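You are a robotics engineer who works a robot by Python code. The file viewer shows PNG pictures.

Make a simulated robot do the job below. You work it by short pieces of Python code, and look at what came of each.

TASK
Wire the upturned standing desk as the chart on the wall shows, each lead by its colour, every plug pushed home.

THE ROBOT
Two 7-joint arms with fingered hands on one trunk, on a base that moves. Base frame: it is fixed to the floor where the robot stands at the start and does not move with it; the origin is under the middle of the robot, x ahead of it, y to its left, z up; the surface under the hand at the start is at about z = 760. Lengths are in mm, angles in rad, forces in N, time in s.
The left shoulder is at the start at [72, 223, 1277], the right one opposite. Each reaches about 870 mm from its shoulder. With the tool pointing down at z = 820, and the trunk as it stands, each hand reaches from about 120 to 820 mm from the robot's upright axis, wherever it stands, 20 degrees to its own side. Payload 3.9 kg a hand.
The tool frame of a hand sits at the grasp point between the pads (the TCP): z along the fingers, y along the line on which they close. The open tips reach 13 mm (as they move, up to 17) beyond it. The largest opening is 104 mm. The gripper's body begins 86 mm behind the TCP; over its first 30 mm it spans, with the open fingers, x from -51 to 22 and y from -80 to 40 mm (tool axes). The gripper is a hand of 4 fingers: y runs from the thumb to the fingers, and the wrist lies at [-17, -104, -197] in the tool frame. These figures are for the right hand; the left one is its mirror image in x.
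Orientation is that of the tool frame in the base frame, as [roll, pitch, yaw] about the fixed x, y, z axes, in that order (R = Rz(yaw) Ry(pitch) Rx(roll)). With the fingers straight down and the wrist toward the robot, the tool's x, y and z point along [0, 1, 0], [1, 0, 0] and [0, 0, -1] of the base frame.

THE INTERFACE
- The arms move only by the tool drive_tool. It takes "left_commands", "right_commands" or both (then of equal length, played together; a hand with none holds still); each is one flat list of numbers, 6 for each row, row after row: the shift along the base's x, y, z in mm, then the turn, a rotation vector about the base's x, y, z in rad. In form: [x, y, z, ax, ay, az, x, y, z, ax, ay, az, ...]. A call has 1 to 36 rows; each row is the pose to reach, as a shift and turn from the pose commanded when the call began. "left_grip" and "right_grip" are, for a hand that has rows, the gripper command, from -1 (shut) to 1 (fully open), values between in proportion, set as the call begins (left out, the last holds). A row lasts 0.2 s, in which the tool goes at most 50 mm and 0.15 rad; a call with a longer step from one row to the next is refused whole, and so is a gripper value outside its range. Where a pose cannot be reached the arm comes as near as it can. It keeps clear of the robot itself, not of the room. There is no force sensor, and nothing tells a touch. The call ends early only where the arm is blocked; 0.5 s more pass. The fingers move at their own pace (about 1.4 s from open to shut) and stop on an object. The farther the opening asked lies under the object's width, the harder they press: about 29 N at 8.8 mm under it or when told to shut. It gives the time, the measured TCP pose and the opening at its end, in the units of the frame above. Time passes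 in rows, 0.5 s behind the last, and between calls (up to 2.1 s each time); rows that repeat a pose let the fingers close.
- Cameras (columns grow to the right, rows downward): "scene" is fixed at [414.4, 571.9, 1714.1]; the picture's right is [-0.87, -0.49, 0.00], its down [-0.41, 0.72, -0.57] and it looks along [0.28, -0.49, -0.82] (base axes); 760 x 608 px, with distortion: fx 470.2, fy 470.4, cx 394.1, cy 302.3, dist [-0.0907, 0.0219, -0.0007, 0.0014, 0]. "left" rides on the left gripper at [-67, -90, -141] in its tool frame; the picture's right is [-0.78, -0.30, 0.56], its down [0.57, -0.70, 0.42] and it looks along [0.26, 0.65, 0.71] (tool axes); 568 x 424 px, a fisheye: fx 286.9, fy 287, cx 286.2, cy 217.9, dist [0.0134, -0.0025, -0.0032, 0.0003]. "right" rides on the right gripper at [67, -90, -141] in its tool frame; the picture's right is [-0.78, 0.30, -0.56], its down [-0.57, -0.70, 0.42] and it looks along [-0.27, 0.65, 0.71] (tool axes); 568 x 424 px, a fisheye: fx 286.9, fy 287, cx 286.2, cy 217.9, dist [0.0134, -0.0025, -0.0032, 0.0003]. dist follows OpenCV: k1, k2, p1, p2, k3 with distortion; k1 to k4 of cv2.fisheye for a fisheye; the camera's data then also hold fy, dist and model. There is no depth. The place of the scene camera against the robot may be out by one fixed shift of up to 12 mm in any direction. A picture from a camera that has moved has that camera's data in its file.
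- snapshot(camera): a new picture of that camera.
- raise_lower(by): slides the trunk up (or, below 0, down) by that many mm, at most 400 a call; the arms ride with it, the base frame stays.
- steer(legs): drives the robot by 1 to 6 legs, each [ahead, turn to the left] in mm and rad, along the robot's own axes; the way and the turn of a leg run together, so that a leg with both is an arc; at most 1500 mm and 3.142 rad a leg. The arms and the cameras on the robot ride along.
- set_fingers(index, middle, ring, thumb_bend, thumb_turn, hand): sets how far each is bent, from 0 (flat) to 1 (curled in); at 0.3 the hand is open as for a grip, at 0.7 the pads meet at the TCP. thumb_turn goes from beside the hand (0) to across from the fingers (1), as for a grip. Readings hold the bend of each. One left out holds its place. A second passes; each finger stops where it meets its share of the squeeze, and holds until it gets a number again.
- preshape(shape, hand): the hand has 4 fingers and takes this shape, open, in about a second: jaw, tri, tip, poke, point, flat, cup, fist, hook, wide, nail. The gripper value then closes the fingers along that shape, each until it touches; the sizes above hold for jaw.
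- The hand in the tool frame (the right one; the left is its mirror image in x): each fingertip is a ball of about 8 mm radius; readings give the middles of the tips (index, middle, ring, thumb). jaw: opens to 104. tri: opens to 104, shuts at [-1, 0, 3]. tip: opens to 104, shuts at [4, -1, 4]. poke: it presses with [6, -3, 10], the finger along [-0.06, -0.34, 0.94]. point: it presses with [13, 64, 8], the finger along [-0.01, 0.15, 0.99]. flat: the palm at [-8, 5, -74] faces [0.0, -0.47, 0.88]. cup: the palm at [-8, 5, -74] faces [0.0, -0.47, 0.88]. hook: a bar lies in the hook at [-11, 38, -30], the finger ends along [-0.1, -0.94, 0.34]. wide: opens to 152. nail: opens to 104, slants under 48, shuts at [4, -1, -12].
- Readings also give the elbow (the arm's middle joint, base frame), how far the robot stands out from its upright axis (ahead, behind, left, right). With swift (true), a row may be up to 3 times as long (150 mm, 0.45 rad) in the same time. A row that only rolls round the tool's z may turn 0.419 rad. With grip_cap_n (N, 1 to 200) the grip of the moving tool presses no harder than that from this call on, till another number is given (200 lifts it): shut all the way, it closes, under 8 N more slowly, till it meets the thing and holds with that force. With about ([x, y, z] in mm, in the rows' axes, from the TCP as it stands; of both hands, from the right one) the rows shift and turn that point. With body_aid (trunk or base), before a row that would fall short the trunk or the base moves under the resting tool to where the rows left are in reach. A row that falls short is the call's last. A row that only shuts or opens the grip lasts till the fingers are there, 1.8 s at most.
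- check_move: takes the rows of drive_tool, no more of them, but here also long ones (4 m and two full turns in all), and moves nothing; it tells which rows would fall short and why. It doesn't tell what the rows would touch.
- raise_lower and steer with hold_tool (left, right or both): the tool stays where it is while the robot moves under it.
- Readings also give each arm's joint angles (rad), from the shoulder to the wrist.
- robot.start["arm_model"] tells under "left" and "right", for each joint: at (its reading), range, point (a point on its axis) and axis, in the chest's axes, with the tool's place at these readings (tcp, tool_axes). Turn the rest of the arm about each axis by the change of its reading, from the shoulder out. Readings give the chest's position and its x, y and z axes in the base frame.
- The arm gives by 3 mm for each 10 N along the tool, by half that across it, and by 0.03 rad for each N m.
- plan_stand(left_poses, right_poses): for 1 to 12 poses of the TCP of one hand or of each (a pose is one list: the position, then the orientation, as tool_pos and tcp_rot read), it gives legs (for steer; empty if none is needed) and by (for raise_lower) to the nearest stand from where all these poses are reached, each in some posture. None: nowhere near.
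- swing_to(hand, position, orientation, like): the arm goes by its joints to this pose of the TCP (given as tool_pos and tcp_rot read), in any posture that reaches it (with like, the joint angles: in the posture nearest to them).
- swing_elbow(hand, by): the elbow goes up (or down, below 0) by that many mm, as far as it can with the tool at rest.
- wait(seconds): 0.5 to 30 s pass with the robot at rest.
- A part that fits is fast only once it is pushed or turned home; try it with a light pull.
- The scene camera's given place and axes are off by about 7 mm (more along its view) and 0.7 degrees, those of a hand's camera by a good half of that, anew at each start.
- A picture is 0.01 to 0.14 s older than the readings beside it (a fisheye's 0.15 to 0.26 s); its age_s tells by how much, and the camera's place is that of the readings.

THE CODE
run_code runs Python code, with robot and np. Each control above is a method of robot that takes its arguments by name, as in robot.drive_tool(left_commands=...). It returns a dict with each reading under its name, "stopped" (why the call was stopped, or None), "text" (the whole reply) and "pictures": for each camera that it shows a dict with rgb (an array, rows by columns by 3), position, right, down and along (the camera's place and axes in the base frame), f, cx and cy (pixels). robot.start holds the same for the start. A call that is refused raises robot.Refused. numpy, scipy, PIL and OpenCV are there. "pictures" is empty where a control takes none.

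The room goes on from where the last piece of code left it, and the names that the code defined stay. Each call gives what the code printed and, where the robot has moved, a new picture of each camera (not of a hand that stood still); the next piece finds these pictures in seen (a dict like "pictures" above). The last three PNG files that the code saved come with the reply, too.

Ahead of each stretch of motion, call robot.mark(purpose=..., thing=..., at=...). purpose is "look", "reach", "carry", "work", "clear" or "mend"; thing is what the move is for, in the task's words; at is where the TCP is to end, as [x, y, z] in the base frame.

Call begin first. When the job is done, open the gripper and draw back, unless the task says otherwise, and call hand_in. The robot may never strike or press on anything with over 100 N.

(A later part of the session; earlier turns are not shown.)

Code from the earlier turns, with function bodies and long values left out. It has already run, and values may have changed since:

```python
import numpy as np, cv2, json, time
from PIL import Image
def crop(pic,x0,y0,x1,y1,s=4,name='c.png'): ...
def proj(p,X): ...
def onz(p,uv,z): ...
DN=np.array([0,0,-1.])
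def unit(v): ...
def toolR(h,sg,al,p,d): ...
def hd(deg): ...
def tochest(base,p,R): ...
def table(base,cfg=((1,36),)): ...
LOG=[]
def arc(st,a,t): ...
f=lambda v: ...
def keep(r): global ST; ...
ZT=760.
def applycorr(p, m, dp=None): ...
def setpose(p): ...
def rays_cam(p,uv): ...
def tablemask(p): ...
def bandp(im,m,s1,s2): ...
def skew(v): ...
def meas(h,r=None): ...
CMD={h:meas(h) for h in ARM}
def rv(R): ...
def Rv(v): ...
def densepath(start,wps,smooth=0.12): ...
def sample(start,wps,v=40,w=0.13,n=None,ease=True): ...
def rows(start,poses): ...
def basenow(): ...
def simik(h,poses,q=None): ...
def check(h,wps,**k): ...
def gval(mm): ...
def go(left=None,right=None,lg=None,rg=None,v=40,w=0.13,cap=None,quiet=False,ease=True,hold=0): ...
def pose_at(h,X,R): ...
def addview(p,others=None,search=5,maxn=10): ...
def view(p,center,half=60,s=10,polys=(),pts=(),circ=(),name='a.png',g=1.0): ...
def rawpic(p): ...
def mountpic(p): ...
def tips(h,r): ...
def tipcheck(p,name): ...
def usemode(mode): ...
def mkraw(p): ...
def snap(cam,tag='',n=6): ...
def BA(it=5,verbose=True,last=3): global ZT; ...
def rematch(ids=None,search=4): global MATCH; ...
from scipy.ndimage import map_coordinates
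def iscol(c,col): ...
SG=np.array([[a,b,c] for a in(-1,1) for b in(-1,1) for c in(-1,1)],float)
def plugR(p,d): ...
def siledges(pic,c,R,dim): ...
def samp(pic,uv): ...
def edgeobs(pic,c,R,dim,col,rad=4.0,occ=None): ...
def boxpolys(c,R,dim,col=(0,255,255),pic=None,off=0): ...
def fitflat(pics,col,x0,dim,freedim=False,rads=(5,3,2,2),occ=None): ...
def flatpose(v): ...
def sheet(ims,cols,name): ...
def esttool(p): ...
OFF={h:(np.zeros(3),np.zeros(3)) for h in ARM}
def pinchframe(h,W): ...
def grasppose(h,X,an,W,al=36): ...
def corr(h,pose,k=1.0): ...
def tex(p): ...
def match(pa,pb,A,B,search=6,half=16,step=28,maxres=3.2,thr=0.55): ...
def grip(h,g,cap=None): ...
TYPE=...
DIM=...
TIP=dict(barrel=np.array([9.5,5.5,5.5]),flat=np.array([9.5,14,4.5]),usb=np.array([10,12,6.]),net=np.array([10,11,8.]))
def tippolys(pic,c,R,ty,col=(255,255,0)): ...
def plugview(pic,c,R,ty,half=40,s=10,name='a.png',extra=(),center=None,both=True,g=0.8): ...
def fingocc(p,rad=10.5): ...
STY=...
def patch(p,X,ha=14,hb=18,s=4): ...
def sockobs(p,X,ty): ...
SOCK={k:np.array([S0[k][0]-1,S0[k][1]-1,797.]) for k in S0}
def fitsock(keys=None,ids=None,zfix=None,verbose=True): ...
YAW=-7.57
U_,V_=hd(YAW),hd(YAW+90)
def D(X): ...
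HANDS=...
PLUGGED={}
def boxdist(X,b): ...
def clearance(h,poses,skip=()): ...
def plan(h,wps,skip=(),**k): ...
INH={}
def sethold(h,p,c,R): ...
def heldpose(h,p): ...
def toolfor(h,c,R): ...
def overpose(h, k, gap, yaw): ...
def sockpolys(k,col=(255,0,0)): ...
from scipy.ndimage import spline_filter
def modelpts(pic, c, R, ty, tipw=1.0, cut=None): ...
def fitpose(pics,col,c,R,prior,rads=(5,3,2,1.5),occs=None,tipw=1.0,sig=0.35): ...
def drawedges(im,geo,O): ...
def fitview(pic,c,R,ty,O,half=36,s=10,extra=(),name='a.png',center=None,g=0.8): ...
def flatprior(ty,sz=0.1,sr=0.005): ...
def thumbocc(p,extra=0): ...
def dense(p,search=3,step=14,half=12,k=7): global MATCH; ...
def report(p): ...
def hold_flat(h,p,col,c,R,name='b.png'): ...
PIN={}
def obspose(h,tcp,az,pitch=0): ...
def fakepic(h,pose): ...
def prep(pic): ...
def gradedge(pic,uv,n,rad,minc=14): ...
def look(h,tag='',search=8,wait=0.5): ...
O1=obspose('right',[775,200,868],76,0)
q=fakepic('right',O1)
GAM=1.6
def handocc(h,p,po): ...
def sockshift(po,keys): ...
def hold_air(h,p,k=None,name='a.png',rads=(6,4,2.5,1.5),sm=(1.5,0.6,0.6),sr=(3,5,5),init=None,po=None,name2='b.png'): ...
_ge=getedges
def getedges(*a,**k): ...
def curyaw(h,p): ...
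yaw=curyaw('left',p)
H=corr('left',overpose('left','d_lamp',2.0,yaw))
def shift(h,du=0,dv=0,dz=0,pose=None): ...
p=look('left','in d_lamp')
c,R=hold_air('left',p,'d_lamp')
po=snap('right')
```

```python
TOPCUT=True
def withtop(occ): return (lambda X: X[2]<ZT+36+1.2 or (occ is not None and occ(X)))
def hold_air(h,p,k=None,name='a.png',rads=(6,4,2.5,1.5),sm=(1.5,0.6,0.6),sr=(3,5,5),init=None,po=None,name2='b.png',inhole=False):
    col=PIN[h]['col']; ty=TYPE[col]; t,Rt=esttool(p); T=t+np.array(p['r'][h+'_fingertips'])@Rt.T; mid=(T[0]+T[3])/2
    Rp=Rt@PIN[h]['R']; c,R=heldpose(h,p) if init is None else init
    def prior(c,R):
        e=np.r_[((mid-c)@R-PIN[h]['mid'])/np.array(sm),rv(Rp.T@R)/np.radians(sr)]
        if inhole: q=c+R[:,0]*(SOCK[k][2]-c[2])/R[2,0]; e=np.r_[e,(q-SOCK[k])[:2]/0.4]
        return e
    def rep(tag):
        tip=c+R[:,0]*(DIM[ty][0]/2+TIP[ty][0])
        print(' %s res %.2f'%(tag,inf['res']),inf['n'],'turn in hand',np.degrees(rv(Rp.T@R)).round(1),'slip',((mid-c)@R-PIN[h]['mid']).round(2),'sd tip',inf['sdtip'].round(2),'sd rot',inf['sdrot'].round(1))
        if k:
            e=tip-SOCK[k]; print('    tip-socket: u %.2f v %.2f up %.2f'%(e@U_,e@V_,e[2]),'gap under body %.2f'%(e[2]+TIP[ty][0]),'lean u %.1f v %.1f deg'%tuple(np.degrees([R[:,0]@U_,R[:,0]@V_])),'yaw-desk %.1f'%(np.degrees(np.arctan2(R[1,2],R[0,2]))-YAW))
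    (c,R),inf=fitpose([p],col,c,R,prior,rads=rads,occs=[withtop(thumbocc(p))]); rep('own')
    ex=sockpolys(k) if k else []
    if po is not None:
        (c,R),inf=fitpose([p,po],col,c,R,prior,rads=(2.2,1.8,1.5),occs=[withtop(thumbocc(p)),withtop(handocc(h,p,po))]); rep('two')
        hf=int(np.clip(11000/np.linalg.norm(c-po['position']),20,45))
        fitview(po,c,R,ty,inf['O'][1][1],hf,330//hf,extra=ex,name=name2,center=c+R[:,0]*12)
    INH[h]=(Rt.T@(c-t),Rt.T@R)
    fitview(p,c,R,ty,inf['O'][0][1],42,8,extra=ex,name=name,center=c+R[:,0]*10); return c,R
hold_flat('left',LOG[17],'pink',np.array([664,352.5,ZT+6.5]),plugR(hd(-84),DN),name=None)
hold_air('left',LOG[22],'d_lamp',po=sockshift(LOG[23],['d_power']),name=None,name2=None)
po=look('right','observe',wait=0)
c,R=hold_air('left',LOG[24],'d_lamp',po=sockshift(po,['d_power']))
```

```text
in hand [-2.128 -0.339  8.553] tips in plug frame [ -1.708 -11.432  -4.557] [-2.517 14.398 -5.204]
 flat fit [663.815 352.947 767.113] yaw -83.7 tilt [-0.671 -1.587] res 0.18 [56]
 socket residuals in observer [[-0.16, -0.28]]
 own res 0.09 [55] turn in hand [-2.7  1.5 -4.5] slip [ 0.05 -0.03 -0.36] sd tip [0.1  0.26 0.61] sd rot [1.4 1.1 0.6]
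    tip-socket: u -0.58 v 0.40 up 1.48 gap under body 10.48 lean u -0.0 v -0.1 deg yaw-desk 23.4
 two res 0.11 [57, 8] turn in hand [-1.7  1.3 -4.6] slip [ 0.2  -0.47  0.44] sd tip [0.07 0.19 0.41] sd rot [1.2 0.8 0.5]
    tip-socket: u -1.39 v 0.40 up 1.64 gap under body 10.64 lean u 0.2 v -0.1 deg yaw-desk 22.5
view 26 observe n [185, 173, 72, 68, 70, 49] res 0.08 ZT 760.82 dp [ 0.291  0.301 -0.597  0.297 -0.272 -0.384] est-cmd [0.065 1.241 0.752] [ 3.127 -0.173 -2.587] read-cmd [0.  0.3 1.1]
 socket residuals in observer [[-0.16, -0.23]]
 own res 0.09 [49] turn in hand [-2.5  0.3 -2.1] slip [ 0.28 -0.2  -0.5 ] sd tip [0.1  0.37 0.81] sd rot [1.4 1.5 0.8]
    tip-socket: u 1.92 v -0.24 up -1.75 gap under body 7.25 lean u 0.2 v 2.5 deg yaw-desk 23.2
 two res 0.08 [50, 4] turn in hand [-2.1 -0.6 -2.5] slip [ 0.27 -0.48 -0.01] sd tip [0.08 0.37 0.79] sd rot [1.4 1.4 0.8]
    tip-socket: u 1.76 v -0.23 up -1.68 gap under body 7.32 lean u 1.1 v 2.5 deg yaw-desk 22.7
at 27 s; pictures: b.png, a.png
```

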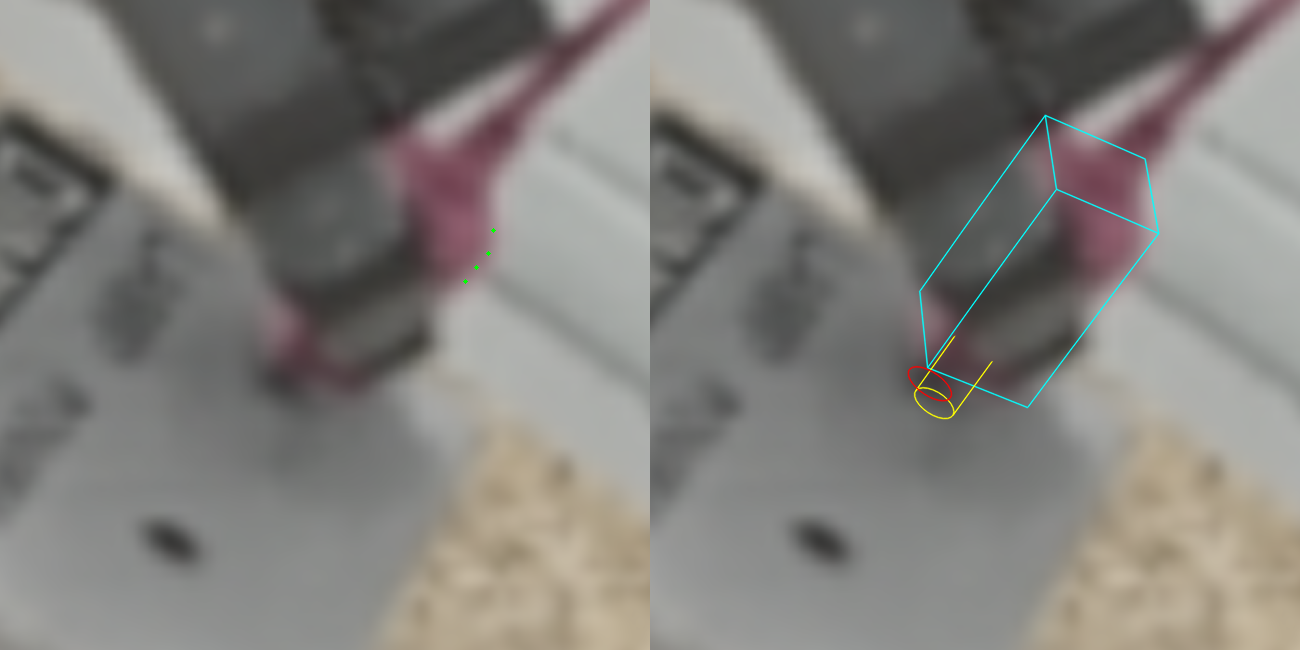

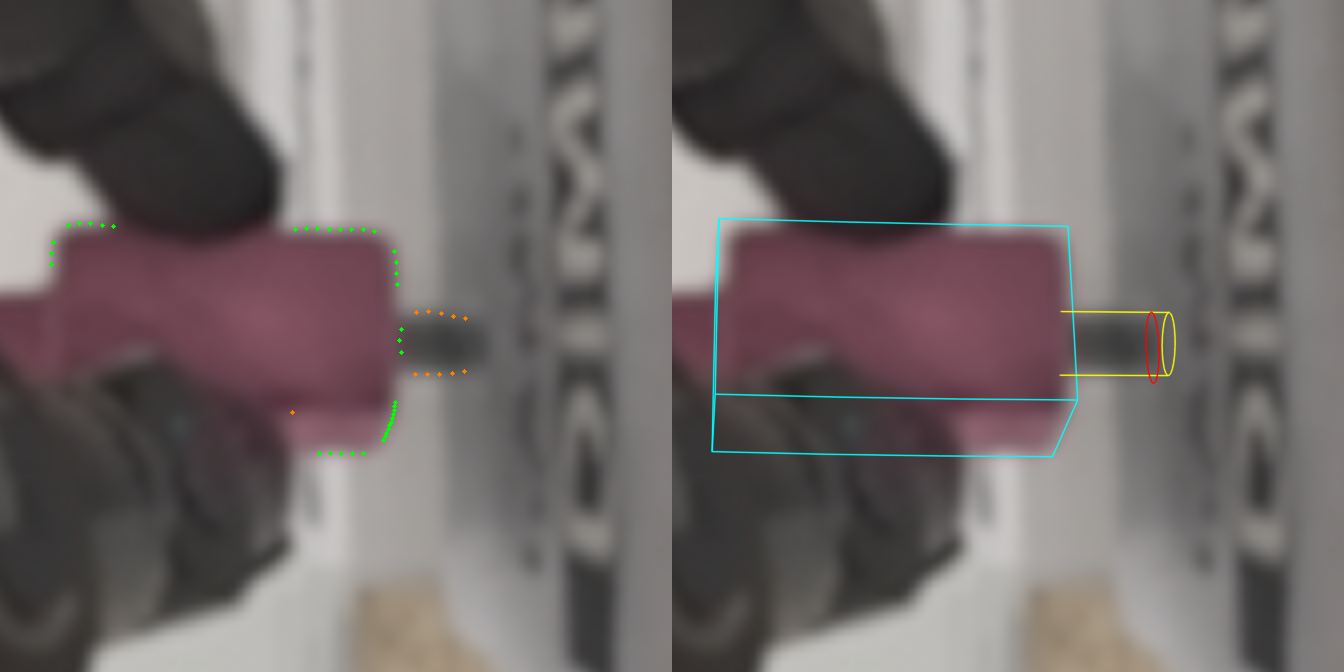

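```python
go(left=[shift('left',0,0.8,-1.5),shift('left',0,0.8,-6)],v=2.0)
p=look('left','in d_lamp')
c,R=hold_air('left',p,'d_lamp',inhole=True)
po=snap('right'); crop(po,240,30,320,110,10,'b.png')
```

```text
left t 27.9 pos [746.8 520.  820.2] err [-0.788 -1.97   2.566] [-0.003  0.001 -0.003] open 8.3 tips [-7.7, 10.8, 4.1] [1.8, -12.3, 1.7] q [-0.541, 0.651, 0.478, 1.859, 1.869, -0.7, -2.101] elbow [233.0, 464.0, 988.5] chest z 1183.4
view 27 in d_lamp n [74, 79, 78, 79, 41, 40] res 0.20 ZT 760.70 dp [ 0.019 -0.289  1.036 -0.402  1.48  -0.258] est-cmd [-1.241 -2.364  3.867] [-5.507  0.657 -1.534] read-cmd [-0.788 -1.87   2.566]
 own res 0.15 [48] turn in hand [-0.1  2.8  1. ] slip [ 1.04 -0.04  0.09] sd tip [0.12 0.18 0.37] sd rot [1.3 1.1 0.6]
    tip-socket: u -0.02 v -0.03 up -3.71 gap under body 5.29 lean u -3.0 v 4.4 deg yaw-desk 21.0
at 28 s; pictures: scene, a.png, b.png
```

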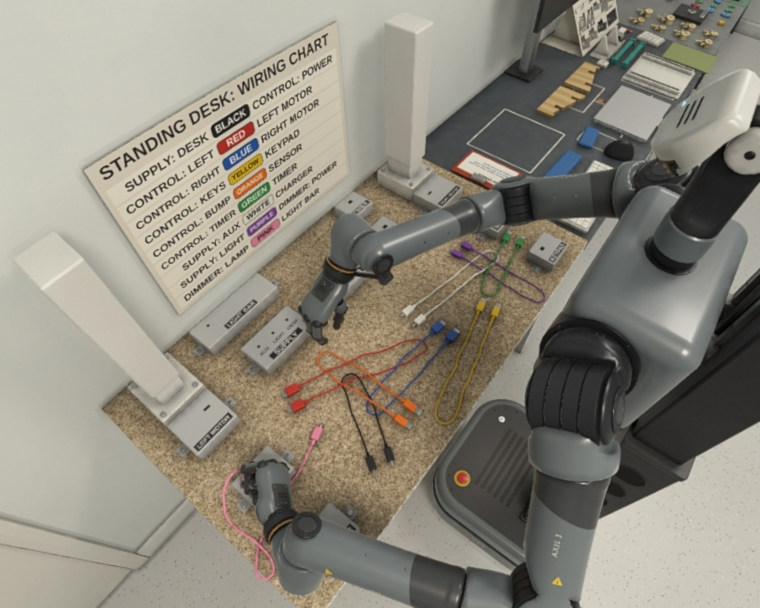

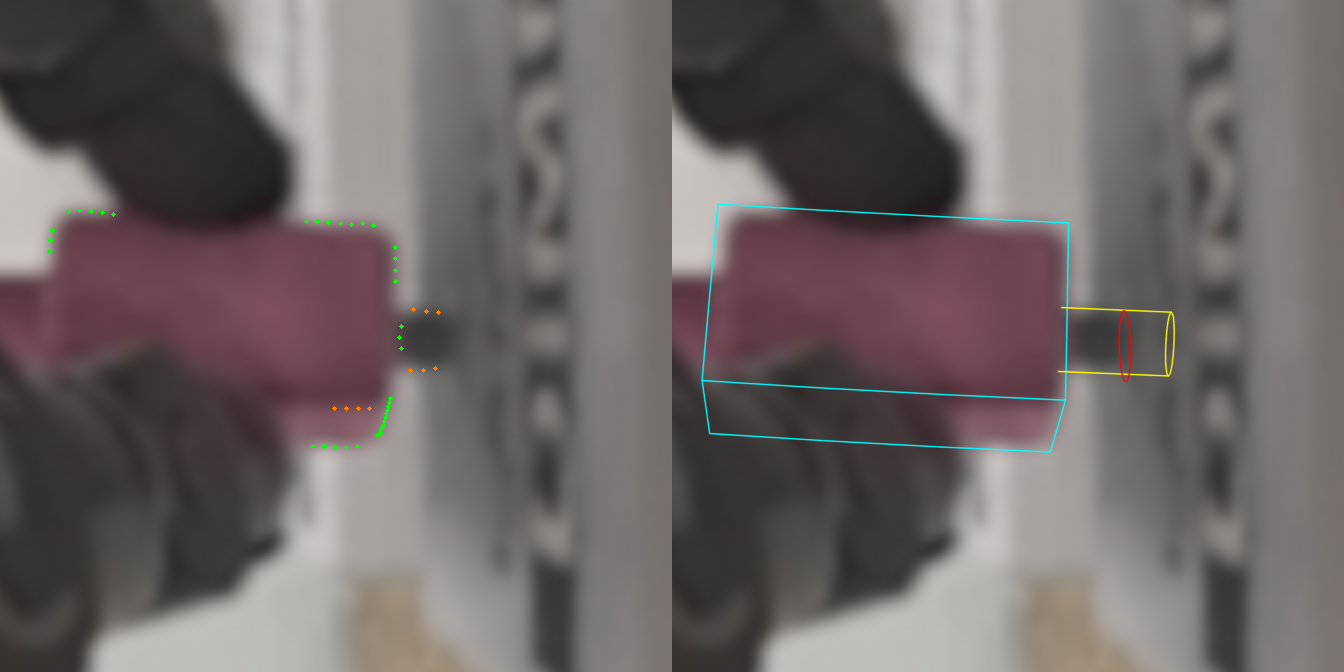

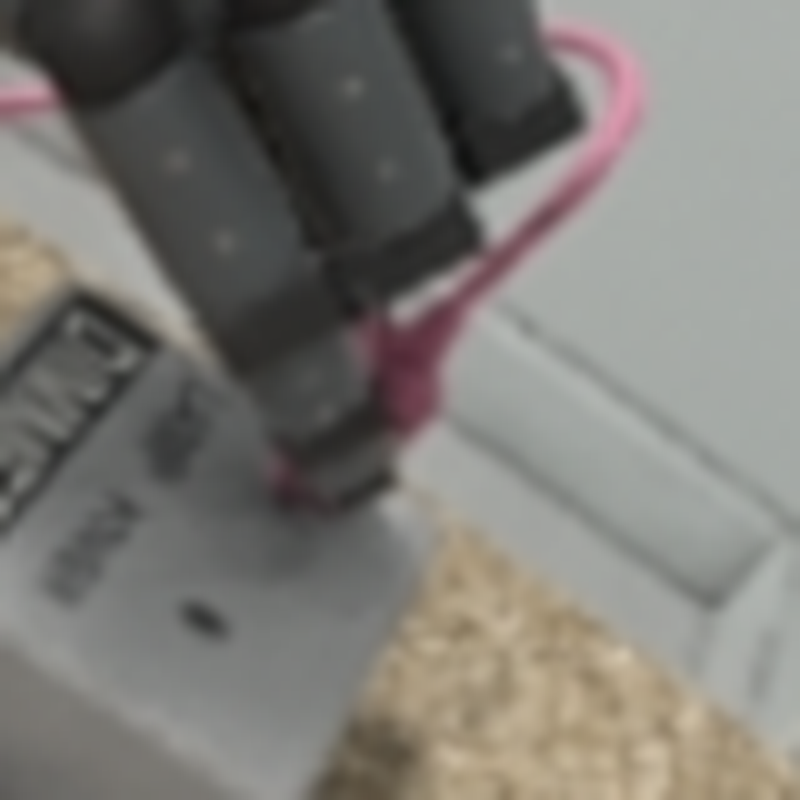

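```python
yaw=curyaw('left',p)
H0=corr('left',overpose('left','d_lamp',-4.0,yaw)); H=corr('left',overpose('left','d_lamp',-9.5,yaw)); print(H[0]-CMD['left'][0],np.degrees(rv(H[1]@CMD['left'][1].T)))
go(left=[H0,H],v=2.0,w=0.03)
p=look('left','in d_lamp')
c,R=hold_air('left',p,'d_lamp',inhole=True)
po=snap('right'); crop(po,240,30,320,110,10,'b.png')
```

```text
[-1.18   2.374 -5.98 ] [-4.764 -2.457  0.041]
left t 30.1 pos [745.3 524.1 816.2] err [-1.107 -0.244  4.547] [ 0.001 -0.008 -0.005] open 8.2 tips [-8.1, 11.8, 3.5] [1.2, -11.8, 1.8] q [-0.496, 0.583, 0.529, 1.78, 1.969, -0.792, -2.203] elbow [240.1, 449.6, 972.9] chest z 1183.3
view 29 in d_lamp n [37, 35, 35, 35, 40, 23] res 0.41 ZT 760.70 dp [-0.01  -0.656  0.027 -0.228  0.584 -1.734] est-cmd [-1.317 -1.766  5.05 ] [ 0.697 -6.7   -6.54 ] read-cmd [-1.007 -0.244  4.547]
 own res 0.07 [21] turn in hand [-0.1  3.1 -0.6] slip [-0.01 -0.64 -0.17] sd tip [0.17 0.29 0.61] sd rot [1.3 2.1 1. ]
    tip-socket: u 0.15 v -0.23 up -9.30 gap under body -0.30 lean u 0.6 v -1.2 deg yaw-desk 20.7
at 31 s; pictures: scene, left, a.png, b.png
```

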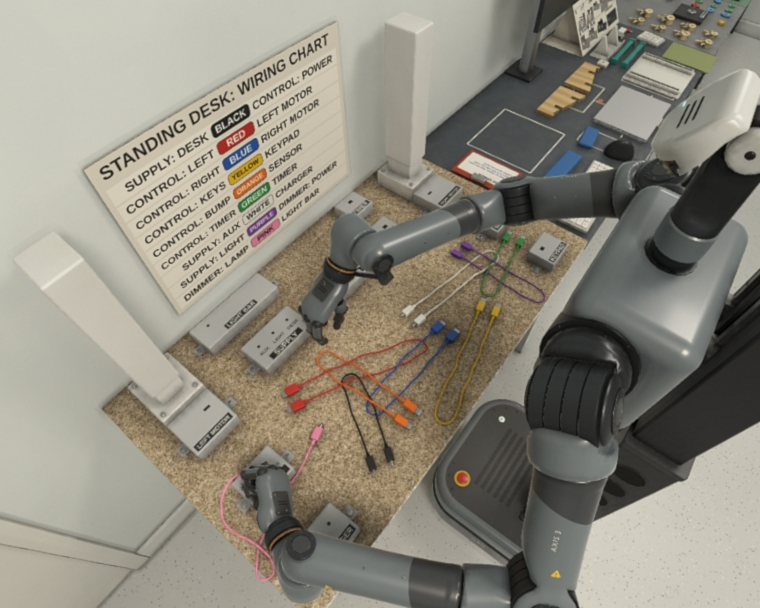

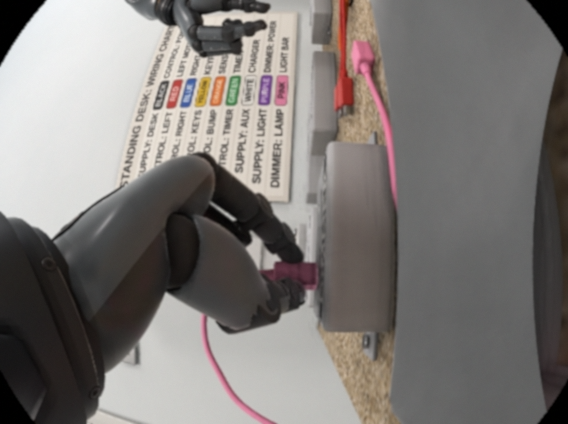

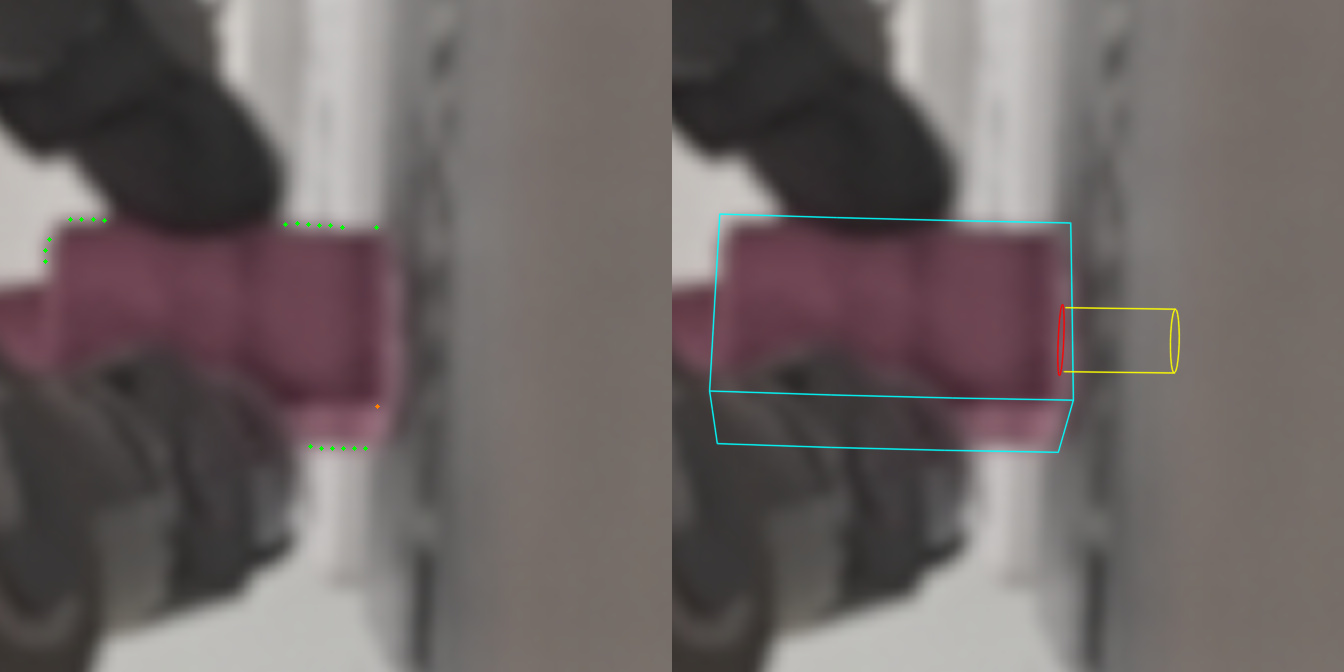

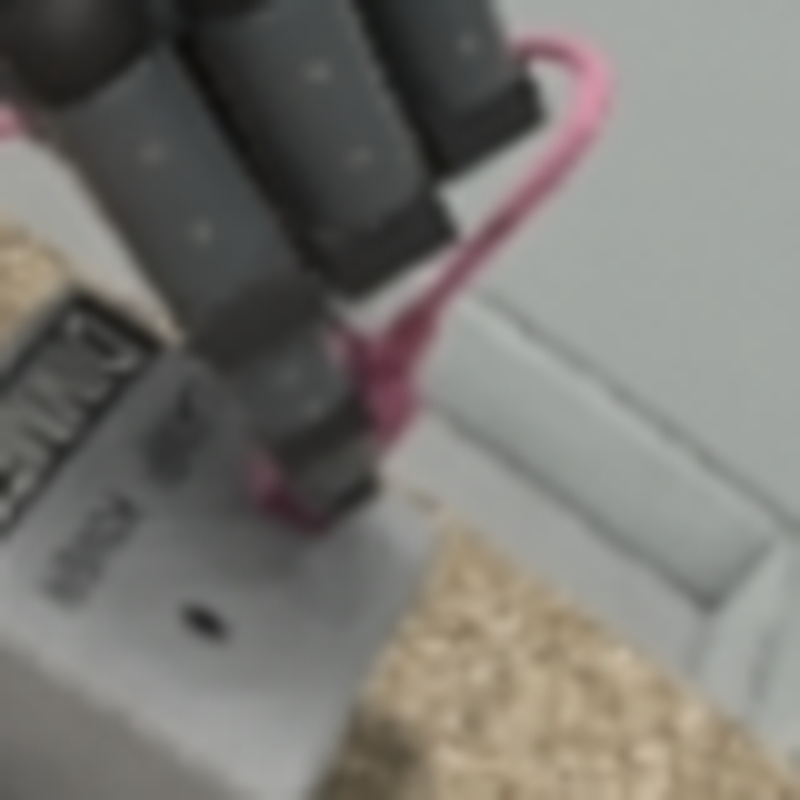

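```python
print('camera over box top',p['position'][2]-ZT-36,D(p['position']),[round(LOG[i]['position'][2]-ZT-36,1) for i in (21,22,24,27)])
robot.mark(purpose='work',thing='light pull on pink plug in DIMMER: LAMP',at=shift('left',-1,-1,7.5)[0].tolist())
go(left=[(CMD['left'][0]+[-0.7,-1.2,7.5],CMD['left'][1])],v=3.0)
p=look('left','pull d_lamp')
c,R=hold_air('left',p,'d_lamp',inhole=True)
```

```text
camera over box top 14.62027823163271 [489.11  616.986] [np.float64(47.7), np.float64(38.4), np.float64(33.8), np.float64(30.2)]
left t 31.6 pos [745.6 523.3 817.8] err [-0.107  0.156 -1.353] [ 0.004 -0.    -0.004] open 8.5 tips [-7.3, 11.3, 3.9] [-0.3, -13.2, 1.6] q [-0.506, 0.588, 0.529, 1.796, 1.958, -0.785, -2.183] elbow [236.2, 453.9, 972.4] chest z 1182.8
view 31 pull d_lamp n [48, 49, 48, 46, 46, 36] res 0.35 ZT 760.72 dp [-0.203 -0.501  0.198 -1.461  1.148 -0.605] est-cmd [-0.321 -0.539 -0.516] [ 4.085  0.495 -5.108] read-cmd [-0.007  0.356 -0.953]
 own res 0.07 [19] turn in hand [-2.4  4.2 -2.3] slip [-0.41 -0.06  0.1 ] sd tip [0.16 0.29 0.59] sd rot [1.5 2.  1. ]
    tip-socket: u -0.02 v -0.39 up -9.14 gap under body -0.14 lean u -0.2 v -3.1 deg yaw-desk 23.0
at 32 s; pictures: scene, a.png
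```

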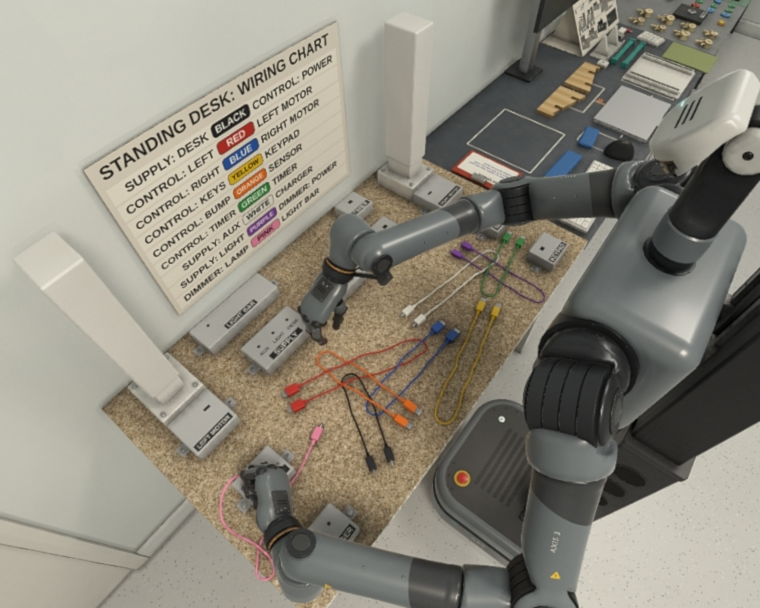

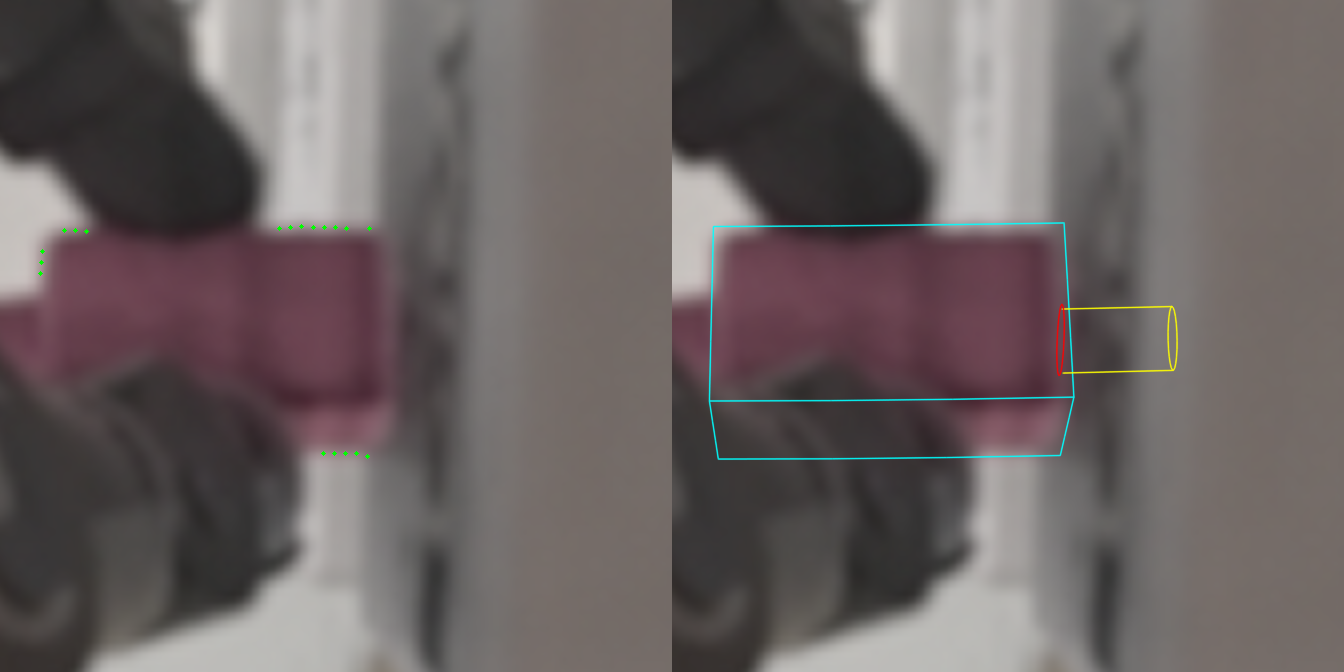

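```python
PLUGGED['d_lamp']='pink'
pl=LOG[22]; t,R=esttool(LOG[23]); print((pl['position']-t)@R,LOG[23]['r']['right_fingertips'])
def spheres(h,t,R):
    s=np.array([1 if h=='right' else -1,1,1]); return [(t+R@(np.array(c)*s),r,(0,255,255)) for nm,c,r in HANDS]
c0,Rs=pinchframe('right',22)
lines=[]
for al,col in ((36,(255,0,0)),(42,(255,255,0))):
    a=np.radians(al); Rp=R@Rs; pv=Rp@np.array([np.cos(a),0,np.sin(a)]); dv=Rp@np.array([-np.sin(a),0,np.cos(a)])
    lines.append((np.array([t+R@c0+dv*9.5-pv*s_+Rp[:,1]*15 for s_ in(-10,30,90)]),col))
a=view(pl,t+R@[0,0,-50],60,6,polys=lines,circ=spheres('right',t,R),name=None,g=0.6)[0]; b=view(pl,t+R@[0,0,-50],60,6,name=None,g=0.6)[0]
Image.fromarray(np.hstack([b,a])).save('a.png')
po=LOG[26]; t,R=esttool(LOG[24])
a=view(po,t+R@[0,0,-30],50,7,circ=spheres('left',t,R),name=None,g=0.6)[0]; b=view(po,t+R@[0,0,-30],50,7,name=None,g=0.6)[0]
Image.fromarray(np.hstack([b,a])).save('b.png')
def findplug(col,pics,x,y,an,name='c.png',rads=(6,4,2.5,1.5)):
    ty=TYPE[col]
    r=fitflat(pics,col,(x,y,an),DIM[ty],False,rads=rads[:2])
    c,R=r[1][:2]
    (c,R),inf=fitpose(pics,col,c,R,flatprior(ty),rads=(2.5,2,1.5),tipw=0.4)
    an=np.degrees(np.arctan2(R[1,0],R[0,0])); print(col,c,'yaw %.1f'%an,'res %.2f'%inf['res'],inf['n'])
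    if name: sheet([plugview(p,c,R,ty,30,7,name=None,both=False) for p in pics],len(pics),name)
    return c,an
ps=snap('scene')
print(onz(LOG[26],(201,137),ZT+7),onz(ps,(317,434),ZT+7),onz(ps,(305,458),ZT+3))
cA,anA=findplug('pink',[LOG[26],ps],708,368,-68)
```

```text
[287.269 281.592  34.46 ] [[9.4, 19.9, 3.7], [-10.7, -4.2, -46.1], [-29.5, -7.9, -53.8], [-0.3, -22.0, 2.6]]
[702.27  374.589 767.717] [699.987 372.966 767.717] [693.74  425.672 763.717]
pink [701.769 374.55  767.21 ] yaw -82.0 res 0.53 [56, 22]
at 32 s; pictures: a.png, b.png, c.png
```

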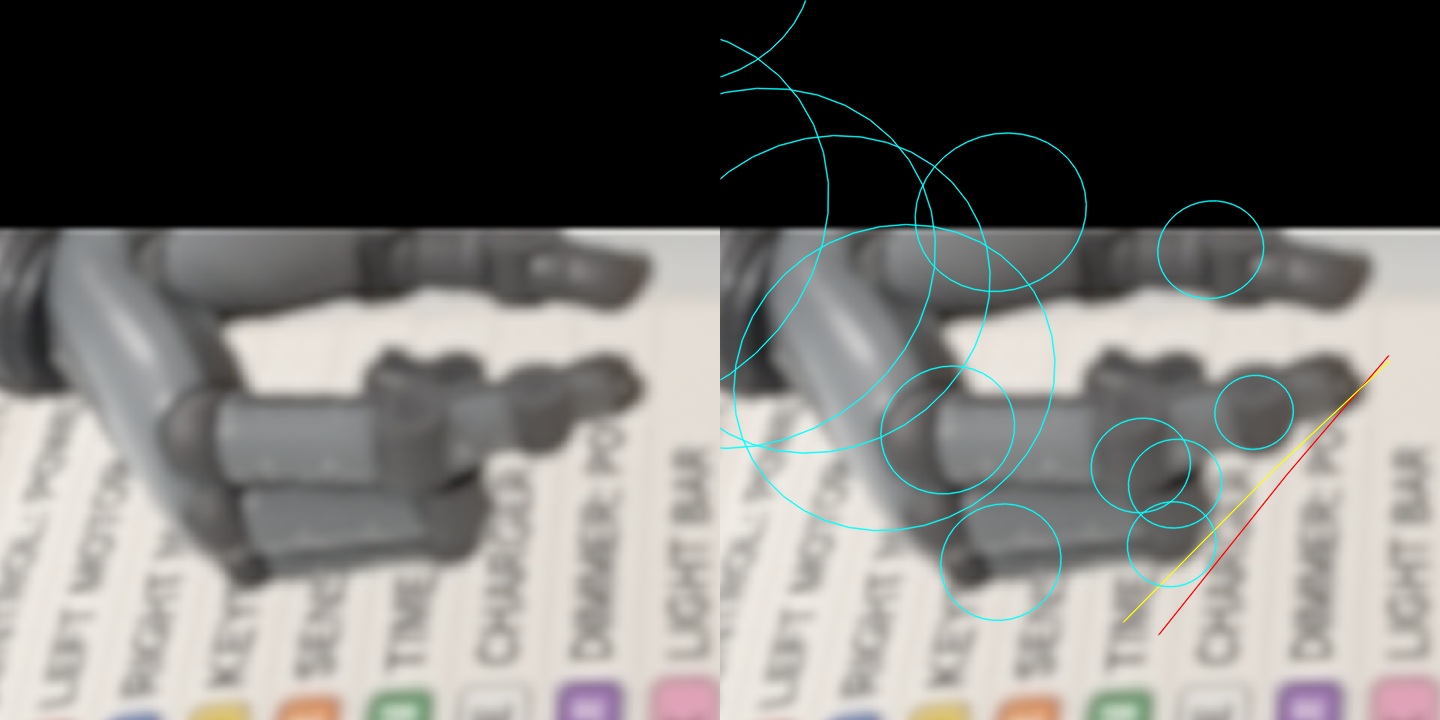

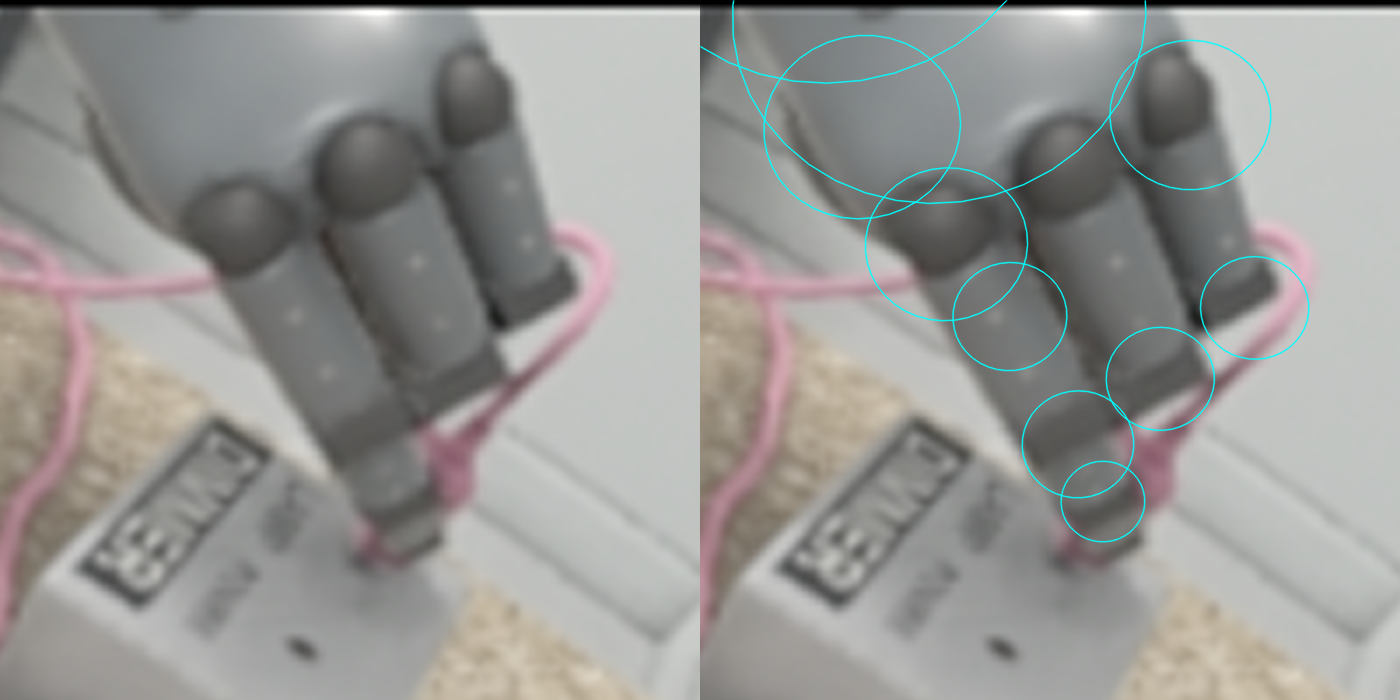

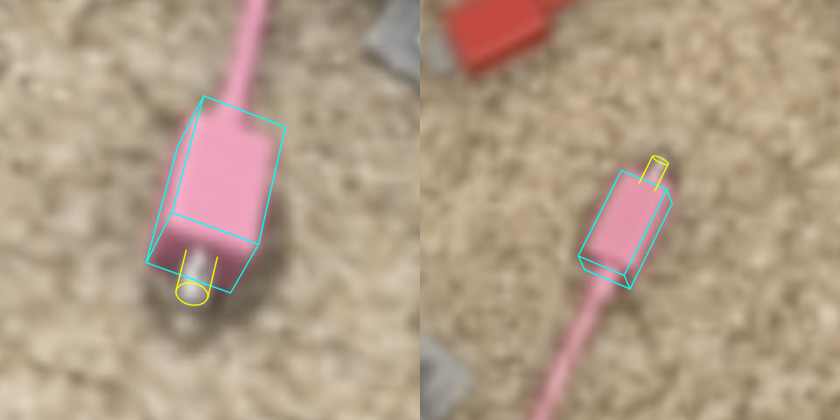

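```python
HANDS=[x for x in HANDS if x[0] not in('ringPIP','midPIP','ringK','idxK')]+[('ringPIP',(-32,25,-36),10),('midPIP',(-11,26,-32),10),('ringK',(-35,25,-78),12),('idxK',(12,28,-76),12)]
def restprior(ty,sr=1.0,sp=0.15):
    return lambda c,R: np.array([((c+(SG*DIM[ty]/2)@R.T)[:,2].min()-ZT)/0.2,R[2,0]/sp,R[2,1]/sr])
def findplug6(col,pics,c,an,rolls=(0,-20,20,-40,40),name='c.png',occs=None,rads=(4,3,2,1.5)):
    ty=TYPE[col]; best=[]
    for ro in rolls:
        R=plugR(hd(an),DN)@Rv([np.radians(ro),0,0]); c0=np.array([c[0],c[1],ZT-((SG*DIM[ty]/2)@R.T)[:,2].min()])
        try: (c1,R1),inf=fitpose(pics,col,c0,R,restprior(ty),rads=rads,tipw=0.4,occs=occs)
        except Exception as e: continue
        best.append((inf['res']/np.sqrt(sum(inf['n'])),c1,R1,inf))
        print(col,'try',ro,c1.round(1),'yaw %.1f pitch %.1f roll %.1f'%(np.degrees(np.arctan2(R1[1,0],R1[0,0])),np.degrees(np.arcsin(R1[2,0])),np.degrees(np.arctan2(-R1[2,1],-R1[2,2]))),'res %.2f'%inf['res'],inf['n'])
    _,c,R,inf=min(best,key=lambda t:t[0])
    if name: sheet([np.vstack(np.hsplit(plugview(p,c,R,ty,30,7,name=None),2)) for p in pics],len(pics),name)
    return c,R
cA,RA=findplug6('pink',[LOG[26],ps,LOG[24]],cA,anA)
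```

```text
pink try 0 [702.  371.5 767.3] yaw -81.5 pitch -0.0 roll 3.3 res 0.61 [56, 22, 90]
pink try -20 [702.  371.5 767.3] yaw -81.5 pitch -0.0 roll 3.7 res 0.63 [56, 22, 93]
pink try 20 [702.1 371.4 767.2] yaw -81.3 pitch -0.0 roll 1.3 res 0.48 [57, 22, 74]
pink try -40 [701.1 373.5 767.6] yaw -84.9 pitch -0.0 roll -49.3 res 0.52 [48, 21, 55]
pink try 40 [702.  371.5 767.3] yaw -81.7 pitch -0.0 roll 3.3 res 0.62 [56, 22, 95]
at 32 s; pictures: c.png
```

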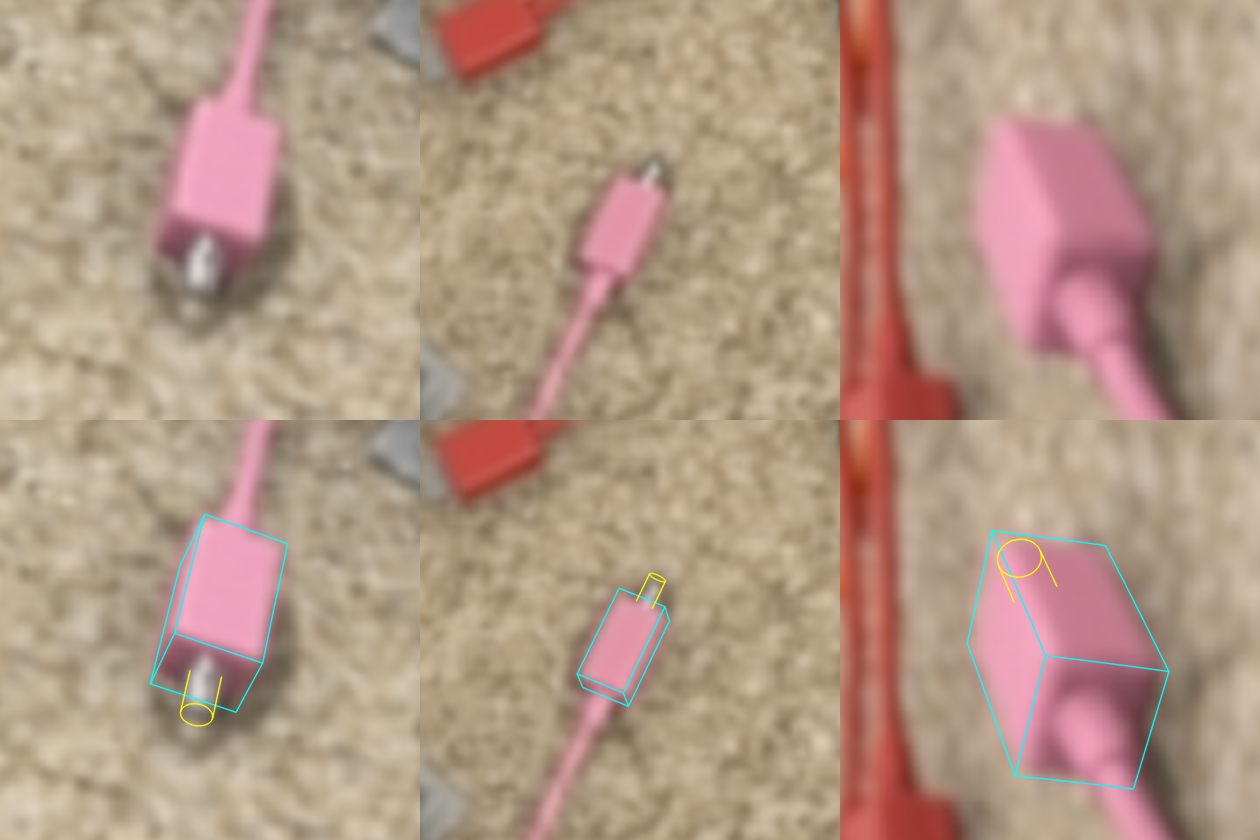

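```python
def pinchframe(h,W):
    s=1 if h=='right' else -1
    i=np.array([7.7*s,W/2+3.3,4.1]); t=np.array([0.,-W/2-6.6,3.0])
    y=unit(i-t); z=unit(np.array([0,0,1.])-y*y[2]); return (i+t)/2,np.array([np.cross(y,z),y,z]).T
def grasp_wps(h,c,an,ty,al=40,hz=8.7,back=1.5,side=0):
    G=grasppose(h,[c[0]-back*hd(an)[0],c[1]-back*hd(an)[1],ZT+hz],an,DIM[ty][1],al); G=(G[0]+side*hd(an+90),G[1])
    return (G[0]+[0,0,40],G[1]),G
def retreat(h,back=28,up=30):
    R=CMD[h][1]@INH[h][1]; d=unit([R[0,2],R[1,2],0]); return [(CMD[h][0]-d*back*0.55+[0,0,up*0.3],CMD[h][1]),(CMD[h][0]-d*back+[0,0,up],CMD[h][1])]
AB,G=grasp_wps('left',cA,-81.4,'barrel')
W=retreat('left',35,45)+[(AB[0]+[0,0,25],AB[1]),AB,G]
plan('left',W,skip=['d_lamp'])
O2=obspose('right',[975,45,875],58,0); q=fakepic('right',O2); print(q['position'],[(k,proj(q,SOCK[k]).round()) for k in ('lightbar','lmotor','s_aux','s_desk')])
plan('right',[(CMD['right'][0]*0.5+O2[0]*0.5+[0,0,15],O2[1]),O2])
ps_=sample(CMD['left'],W); clearance('left',ps_[3:])
```

```text
clear: [('ringK', (-5.4, 'dimmer', 19)), ('ringPIP', (2.4, 'desk', 19)), ('cam', (7.5, 'charger', 0)), ('idxDIP', (9.6, 'desk', 19)), ('palm', (11.5, 'dimmer', 19))]
 ik: maxerr 0.0 0.000 minmargin 0.25 qend [-0.422  0.2    0.333  2.092  0.772 -1.094  0.452] elbow [245. 348. 916.]
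  20 rows; every row is in reach
[ 870.488    4.18  1016.   ] [('lightbar', array([274., 109.])), ('lmotor', array([190.,  25.])), ('s_aux', array([178.,  88.])), ('s_desk', array([160., 143.]))]
 clear: [('ringK', (40.2, 'wall', 7)), ('ringPIP', (45.0, 'wall', 7)), ('palm', (50.8, 'wall', 7)), ('flange', (58.3, 'wall', 7)), ('palm2', (61.3, 'wall', 7))]
 ik: maxerr 15.8 0.003 minmargin 0.17 qend [ 1.449 -0.034 -0.966  0.207  1.643 -0.953 -0.829] elbow [ 578.  -92. 1151.]
  8 rows; right hand would fall short: row 7, 8 (row 7: the arm is stretched; short by 3.0 mm and 0.0 rad; the last pose is in reach with the trunk moved by -100.0 mm; with body_aid the robot looks for a place from which the rows are in reach)
right fingertips at the last pose, as now bent (base frame): [[979.0, 67.0, 872.0], [983.0, 37.0, 922.0], [997.0, 24.0, 930.0], [964.0, 27.0, 873.0]]
 clear: [('ringK', (-5.4, 'dimmer', 16)), ('ringPIP', (2.4, 'desk', 16)), ('idxDIP', (9.6, 'desk', 16)), ('palm', (11.5, 'dimmer', 16)), ('midPIP', (12.3, 'desk', 16))]
 ik: maxerr 0.0 0.000 minmargin 0.25 qend [-0.448  0.258  0.301  2.092  0.792 -1.05   0.494] elbow [239. 363. 923.]
at 32 s; pictures: scene
```

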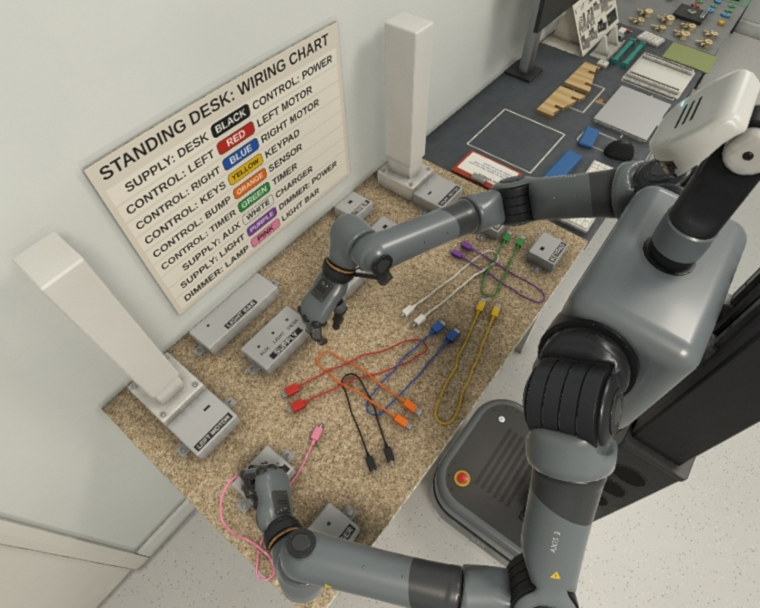

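```python
AB,G=grasp_wps('left',cA,-81.4,'barrel',al=33.5)
W=retreat('left',35,45)+[(AB[0]+[0,0,25],AB[1]),AB,G]
clearance('left',sample(CMD['left'],W)[3:])
for tcp,az,pi in (([945,40,880],52,5),([950,40,885],48,10),([935,30,880],55,0)):
    O2=obspose('right',tcp,az,pi); q=fakepic('right',O2); print(q['position'],[(k,proj(q,SOCK[k]).round()) for k in ('lightbar','lmotor','s_aux','s_desk')])
    clearance('right',sample(CMD['right'],[O2]))
c0,Rs=pinchframe('left',15); R_=toolR('left',1,33.5,hd(0),DN)@Rs.T
save=INH['left']; INH['left']=(c0+R_.T@np.array([1.5,0,-2.2]),R_.T@plugR(hd(0),DN))
for yw in (0,8,15):
    H=overpose('left','lightbar',-9,YAW+yw); print(yw); clearance('left',sample(CMD['left'],[(CMD['left'][0]+[0,0,100],CMD['left'][1]),(H[0]+[0,0,100],H[1]),H])[3:])
INH['left']=save
```

```text
clear: [('ringK', (4.3, 'dimmer', 16)), ('ringPIP', (8.9, 'desk', 16)), ('idxDIP', (10.9, 'desk', 16)), ('midPIP', (16.8, 'desk', 16)), ('palm', (20.8, 'dimmer', 16))]
 ik: maxerr 0.0 0.000 minmargin 0.22 qend [-0.437  0.218  0.266  2.129  0.619 -1.082  0.509] elbow [241. 351. 918.]
[ 829.439    0.914 1012.619] [('lightbar', array([262., 118.])), ('lmotor', array([173.,  39.])), ('s_aux', array([173., 103.])), ('s_desk', array([167., 158.]))]
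 clear: [('ringK', (72.2, 'wall', 7)), ('ringPIP', (74.9, 'wall', 7)), ('idxDIP', (79.0, 'supply', 2)), ('palm', (86.3, 'wall', 7)), ('thumbIP', (89.8, 'control', 3))]
 ik: maxerr 0.0 0.000 minmargin 0.59 qend [ 1.104  0.293 -0.884  1.033  1.209 -0.91  -0.301] elbow [ 563. -211. 1078.]
[ 824.519    0.769 1008.23 ] [('lightbar', array([236., 126.])), ('lmotor', array([144.,  51.])), ('s_aux', array([148., 115.])), ('s_desk', array([145., 170.]))]
 clear: [('ringK', (71.4, 'wall', 7)), ('ringPIP', (71.8, 'wall', 7)), ('idxDIP', (81.8, 'supply', 2)), ('palm', (88.0, 'wall', 7)), ('midPIP', (88.1, 'wall', 7))]
 ik: maxerr 0.0 0.000 minmargin 0.60 qend [ 1.038  0.327 -0.865  1.128  1.12  -0.827 -0.198] elbow [ 553. -225. 1063.]
[ 828.495   -5.294 1021.   ] [('lightbar', array([285., 107.])), ('lmotor', array([200.,  27.])), ('s_aux', array([198.,  90.])), ('s_desk', array([189., 142.]))]
 clear: [('ringK', (77.5, 'wall', 7)), ('idxDIP', (78.5, 'supply', 2)), ('ringPIP', (82.2, 'wall', 7)), ('palm', (89.5, 'wall', 7)), ('thumbIP', (90.9, 'control', 3))]
 ik: maxerr 0.0 0.000 minmargin 0.59 qend [ 1.141  0.297 -0.904  1.009  1.253 -1.002 -0.348] elbow [ 567. -209. 1088.]
0
 clear: [('flange', (12.5, 'Lcol', 10)), ('cam', (14.6, 'lmotor', 12)), ('thumbIP', (15.2, 'lightbar', 12)), ('idxDIP', (20.7, 'lightbar', 12)), ('wrist', (26.7, 'Lcol', 10))]
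 ik: maxerr 0.0 0.000 minmargin 0.51 qend [ 0.741  0.509  0.101  0.654  1.66  -0.959 -2.435] elbow [ 576.  358. 1027.]
8
 clear: [('thumbIP', (15.2, 'lightbar', 12)), ('idxDIP', (20.7, 'lightbar', 12)), ('thumbbase', (31.8, 'lightbar', 12)), ('flange', (33.2, 'Lcol', 12)), ('cam', (33.5, 'desk', 12))]
 ik: maxerr 0.0 0.000 minmargin 0.50 qend [ 0.587  0.52  -0.019  0.938  1.628 -0.72  -2.203] elbow [543. 371. 996.]
15
 clear: [('cam', (14.5, 'supply', 12)), ('thumbIP', (15.2, 'lightbar', 12)), ('idxDIP', (20.7, 'lightbar', 12)), ('thumbbase', (33.7, 'lightbar', 12)), ('idxPIP', (33.8, 'lightbar', 12))]
 ik: maxerr 0.0 0.000 minmargin 0.49 qend [ 0.519  0.57  -0.177  1.083  1.563 -0.487 -1.968] elbow [527. 386. 988.]
at 32 s; pictures: none, as the robot has not moved
```

```python
O2=obspose('right',[945,40,880],53,5)
robot.mark(purpose='clear',thing='pink plug in DIMMER: LAMP',at=W[1][0].tolist())
grip('left',gval(26))
robot.mark(purpose='reach',thing='pink lead, far plug',at=G[0].tolist())
OFF['left']=(np.array([0,-0.8,1.2]),np.zeros(3))
W[-1]=corr('left',G); W[-2]=corr('left',AB)
go(left=W,right=[O2],v=32)
p=look('left','at pinkA')
def atplug(h,p,col,c,R,name='a.png'):
    ty=TYPE[col]
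    (c,R),inf=fitpose([p],col,c,R,flatprior(ty,0.2,0.01),rads=(7,4,2,1.5),occs=[thumbocc(p)],tipw=0.5)
    t,Rt=esttool(p); T=t+np.array(p['r'][h+'_fingertips'])@Rt.T
    print(' plug',c,'yaw %.1f'%np.degrees(np.arctan2(R[1,0],R[0,0])),'res %.2f'%inf['res'],inf['n'],'index (p,w,height)',np.r_[((T[0]-c)@R)[:2],T[0][2]-ZT].round(1),'thumb',np.r_[((T[3]-c)@R)[:2],T[3][2]-ZT].round(1))
    fitview(p,c,R,ty,inf['O'][0][1],55,6,name=name); return c,R
cA,RA=atplug('left',p,'pink',cA,RA)
```

```text
grip 33.4 None open 26.1 [-9.0, 20.3, 4.0] [-0.9, -21.8, 2.9] [0.6, 0.94, 0.96, 0.6, 1.0]
left t 37.9 pos [703.2 379.8 771.6] err [1.85  0.666 2.709] [ 0.001 -0.007  0.   ] open 26.8 tips [-9.0, 20.3, 4.0] [-0.7, -21.7, 3.5] q [-0.473, 0.328, 0.22, 2.126, 0.649, -1.007, 0.592] elbow [234.7, 379.1, 930.9] chest z 1181.9
right t 37.9 pos [945.4  39.5 879.3] err [ 0.4 -0.5 -0.7] [-0.002  0.     0.005] open 23.7 tips [9.4, 19.9, 3.7] [-0.3, -22.0, 2.6] q [1.093, 0.251, -0.812, 0.995, 1.175, -0.951, -0.361] elbow [560.9, -204.1, 1072.8] chest z 1181.9
view 33 at pinkA n [128, 90, 104, 69, 68, 67] res 0.16 ZT 760.61 dp [-0.08  -0.602  0.873  1.579 -0.451 -0.195] est-cmd [ 1.047 -0.101  3.263] [ 3.18  -7.638  0.317] read-cmd [1.85  0.666 2.709]
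 plug [701.59  372.373 767.061] yaw -81.3 res 0.21 [69] index (p,w,height) [ -2.6 -24.   10.6] thumb [ 1.8 18.6 11.6]
at 38 s; pictures: scene, right, left, a.png
```

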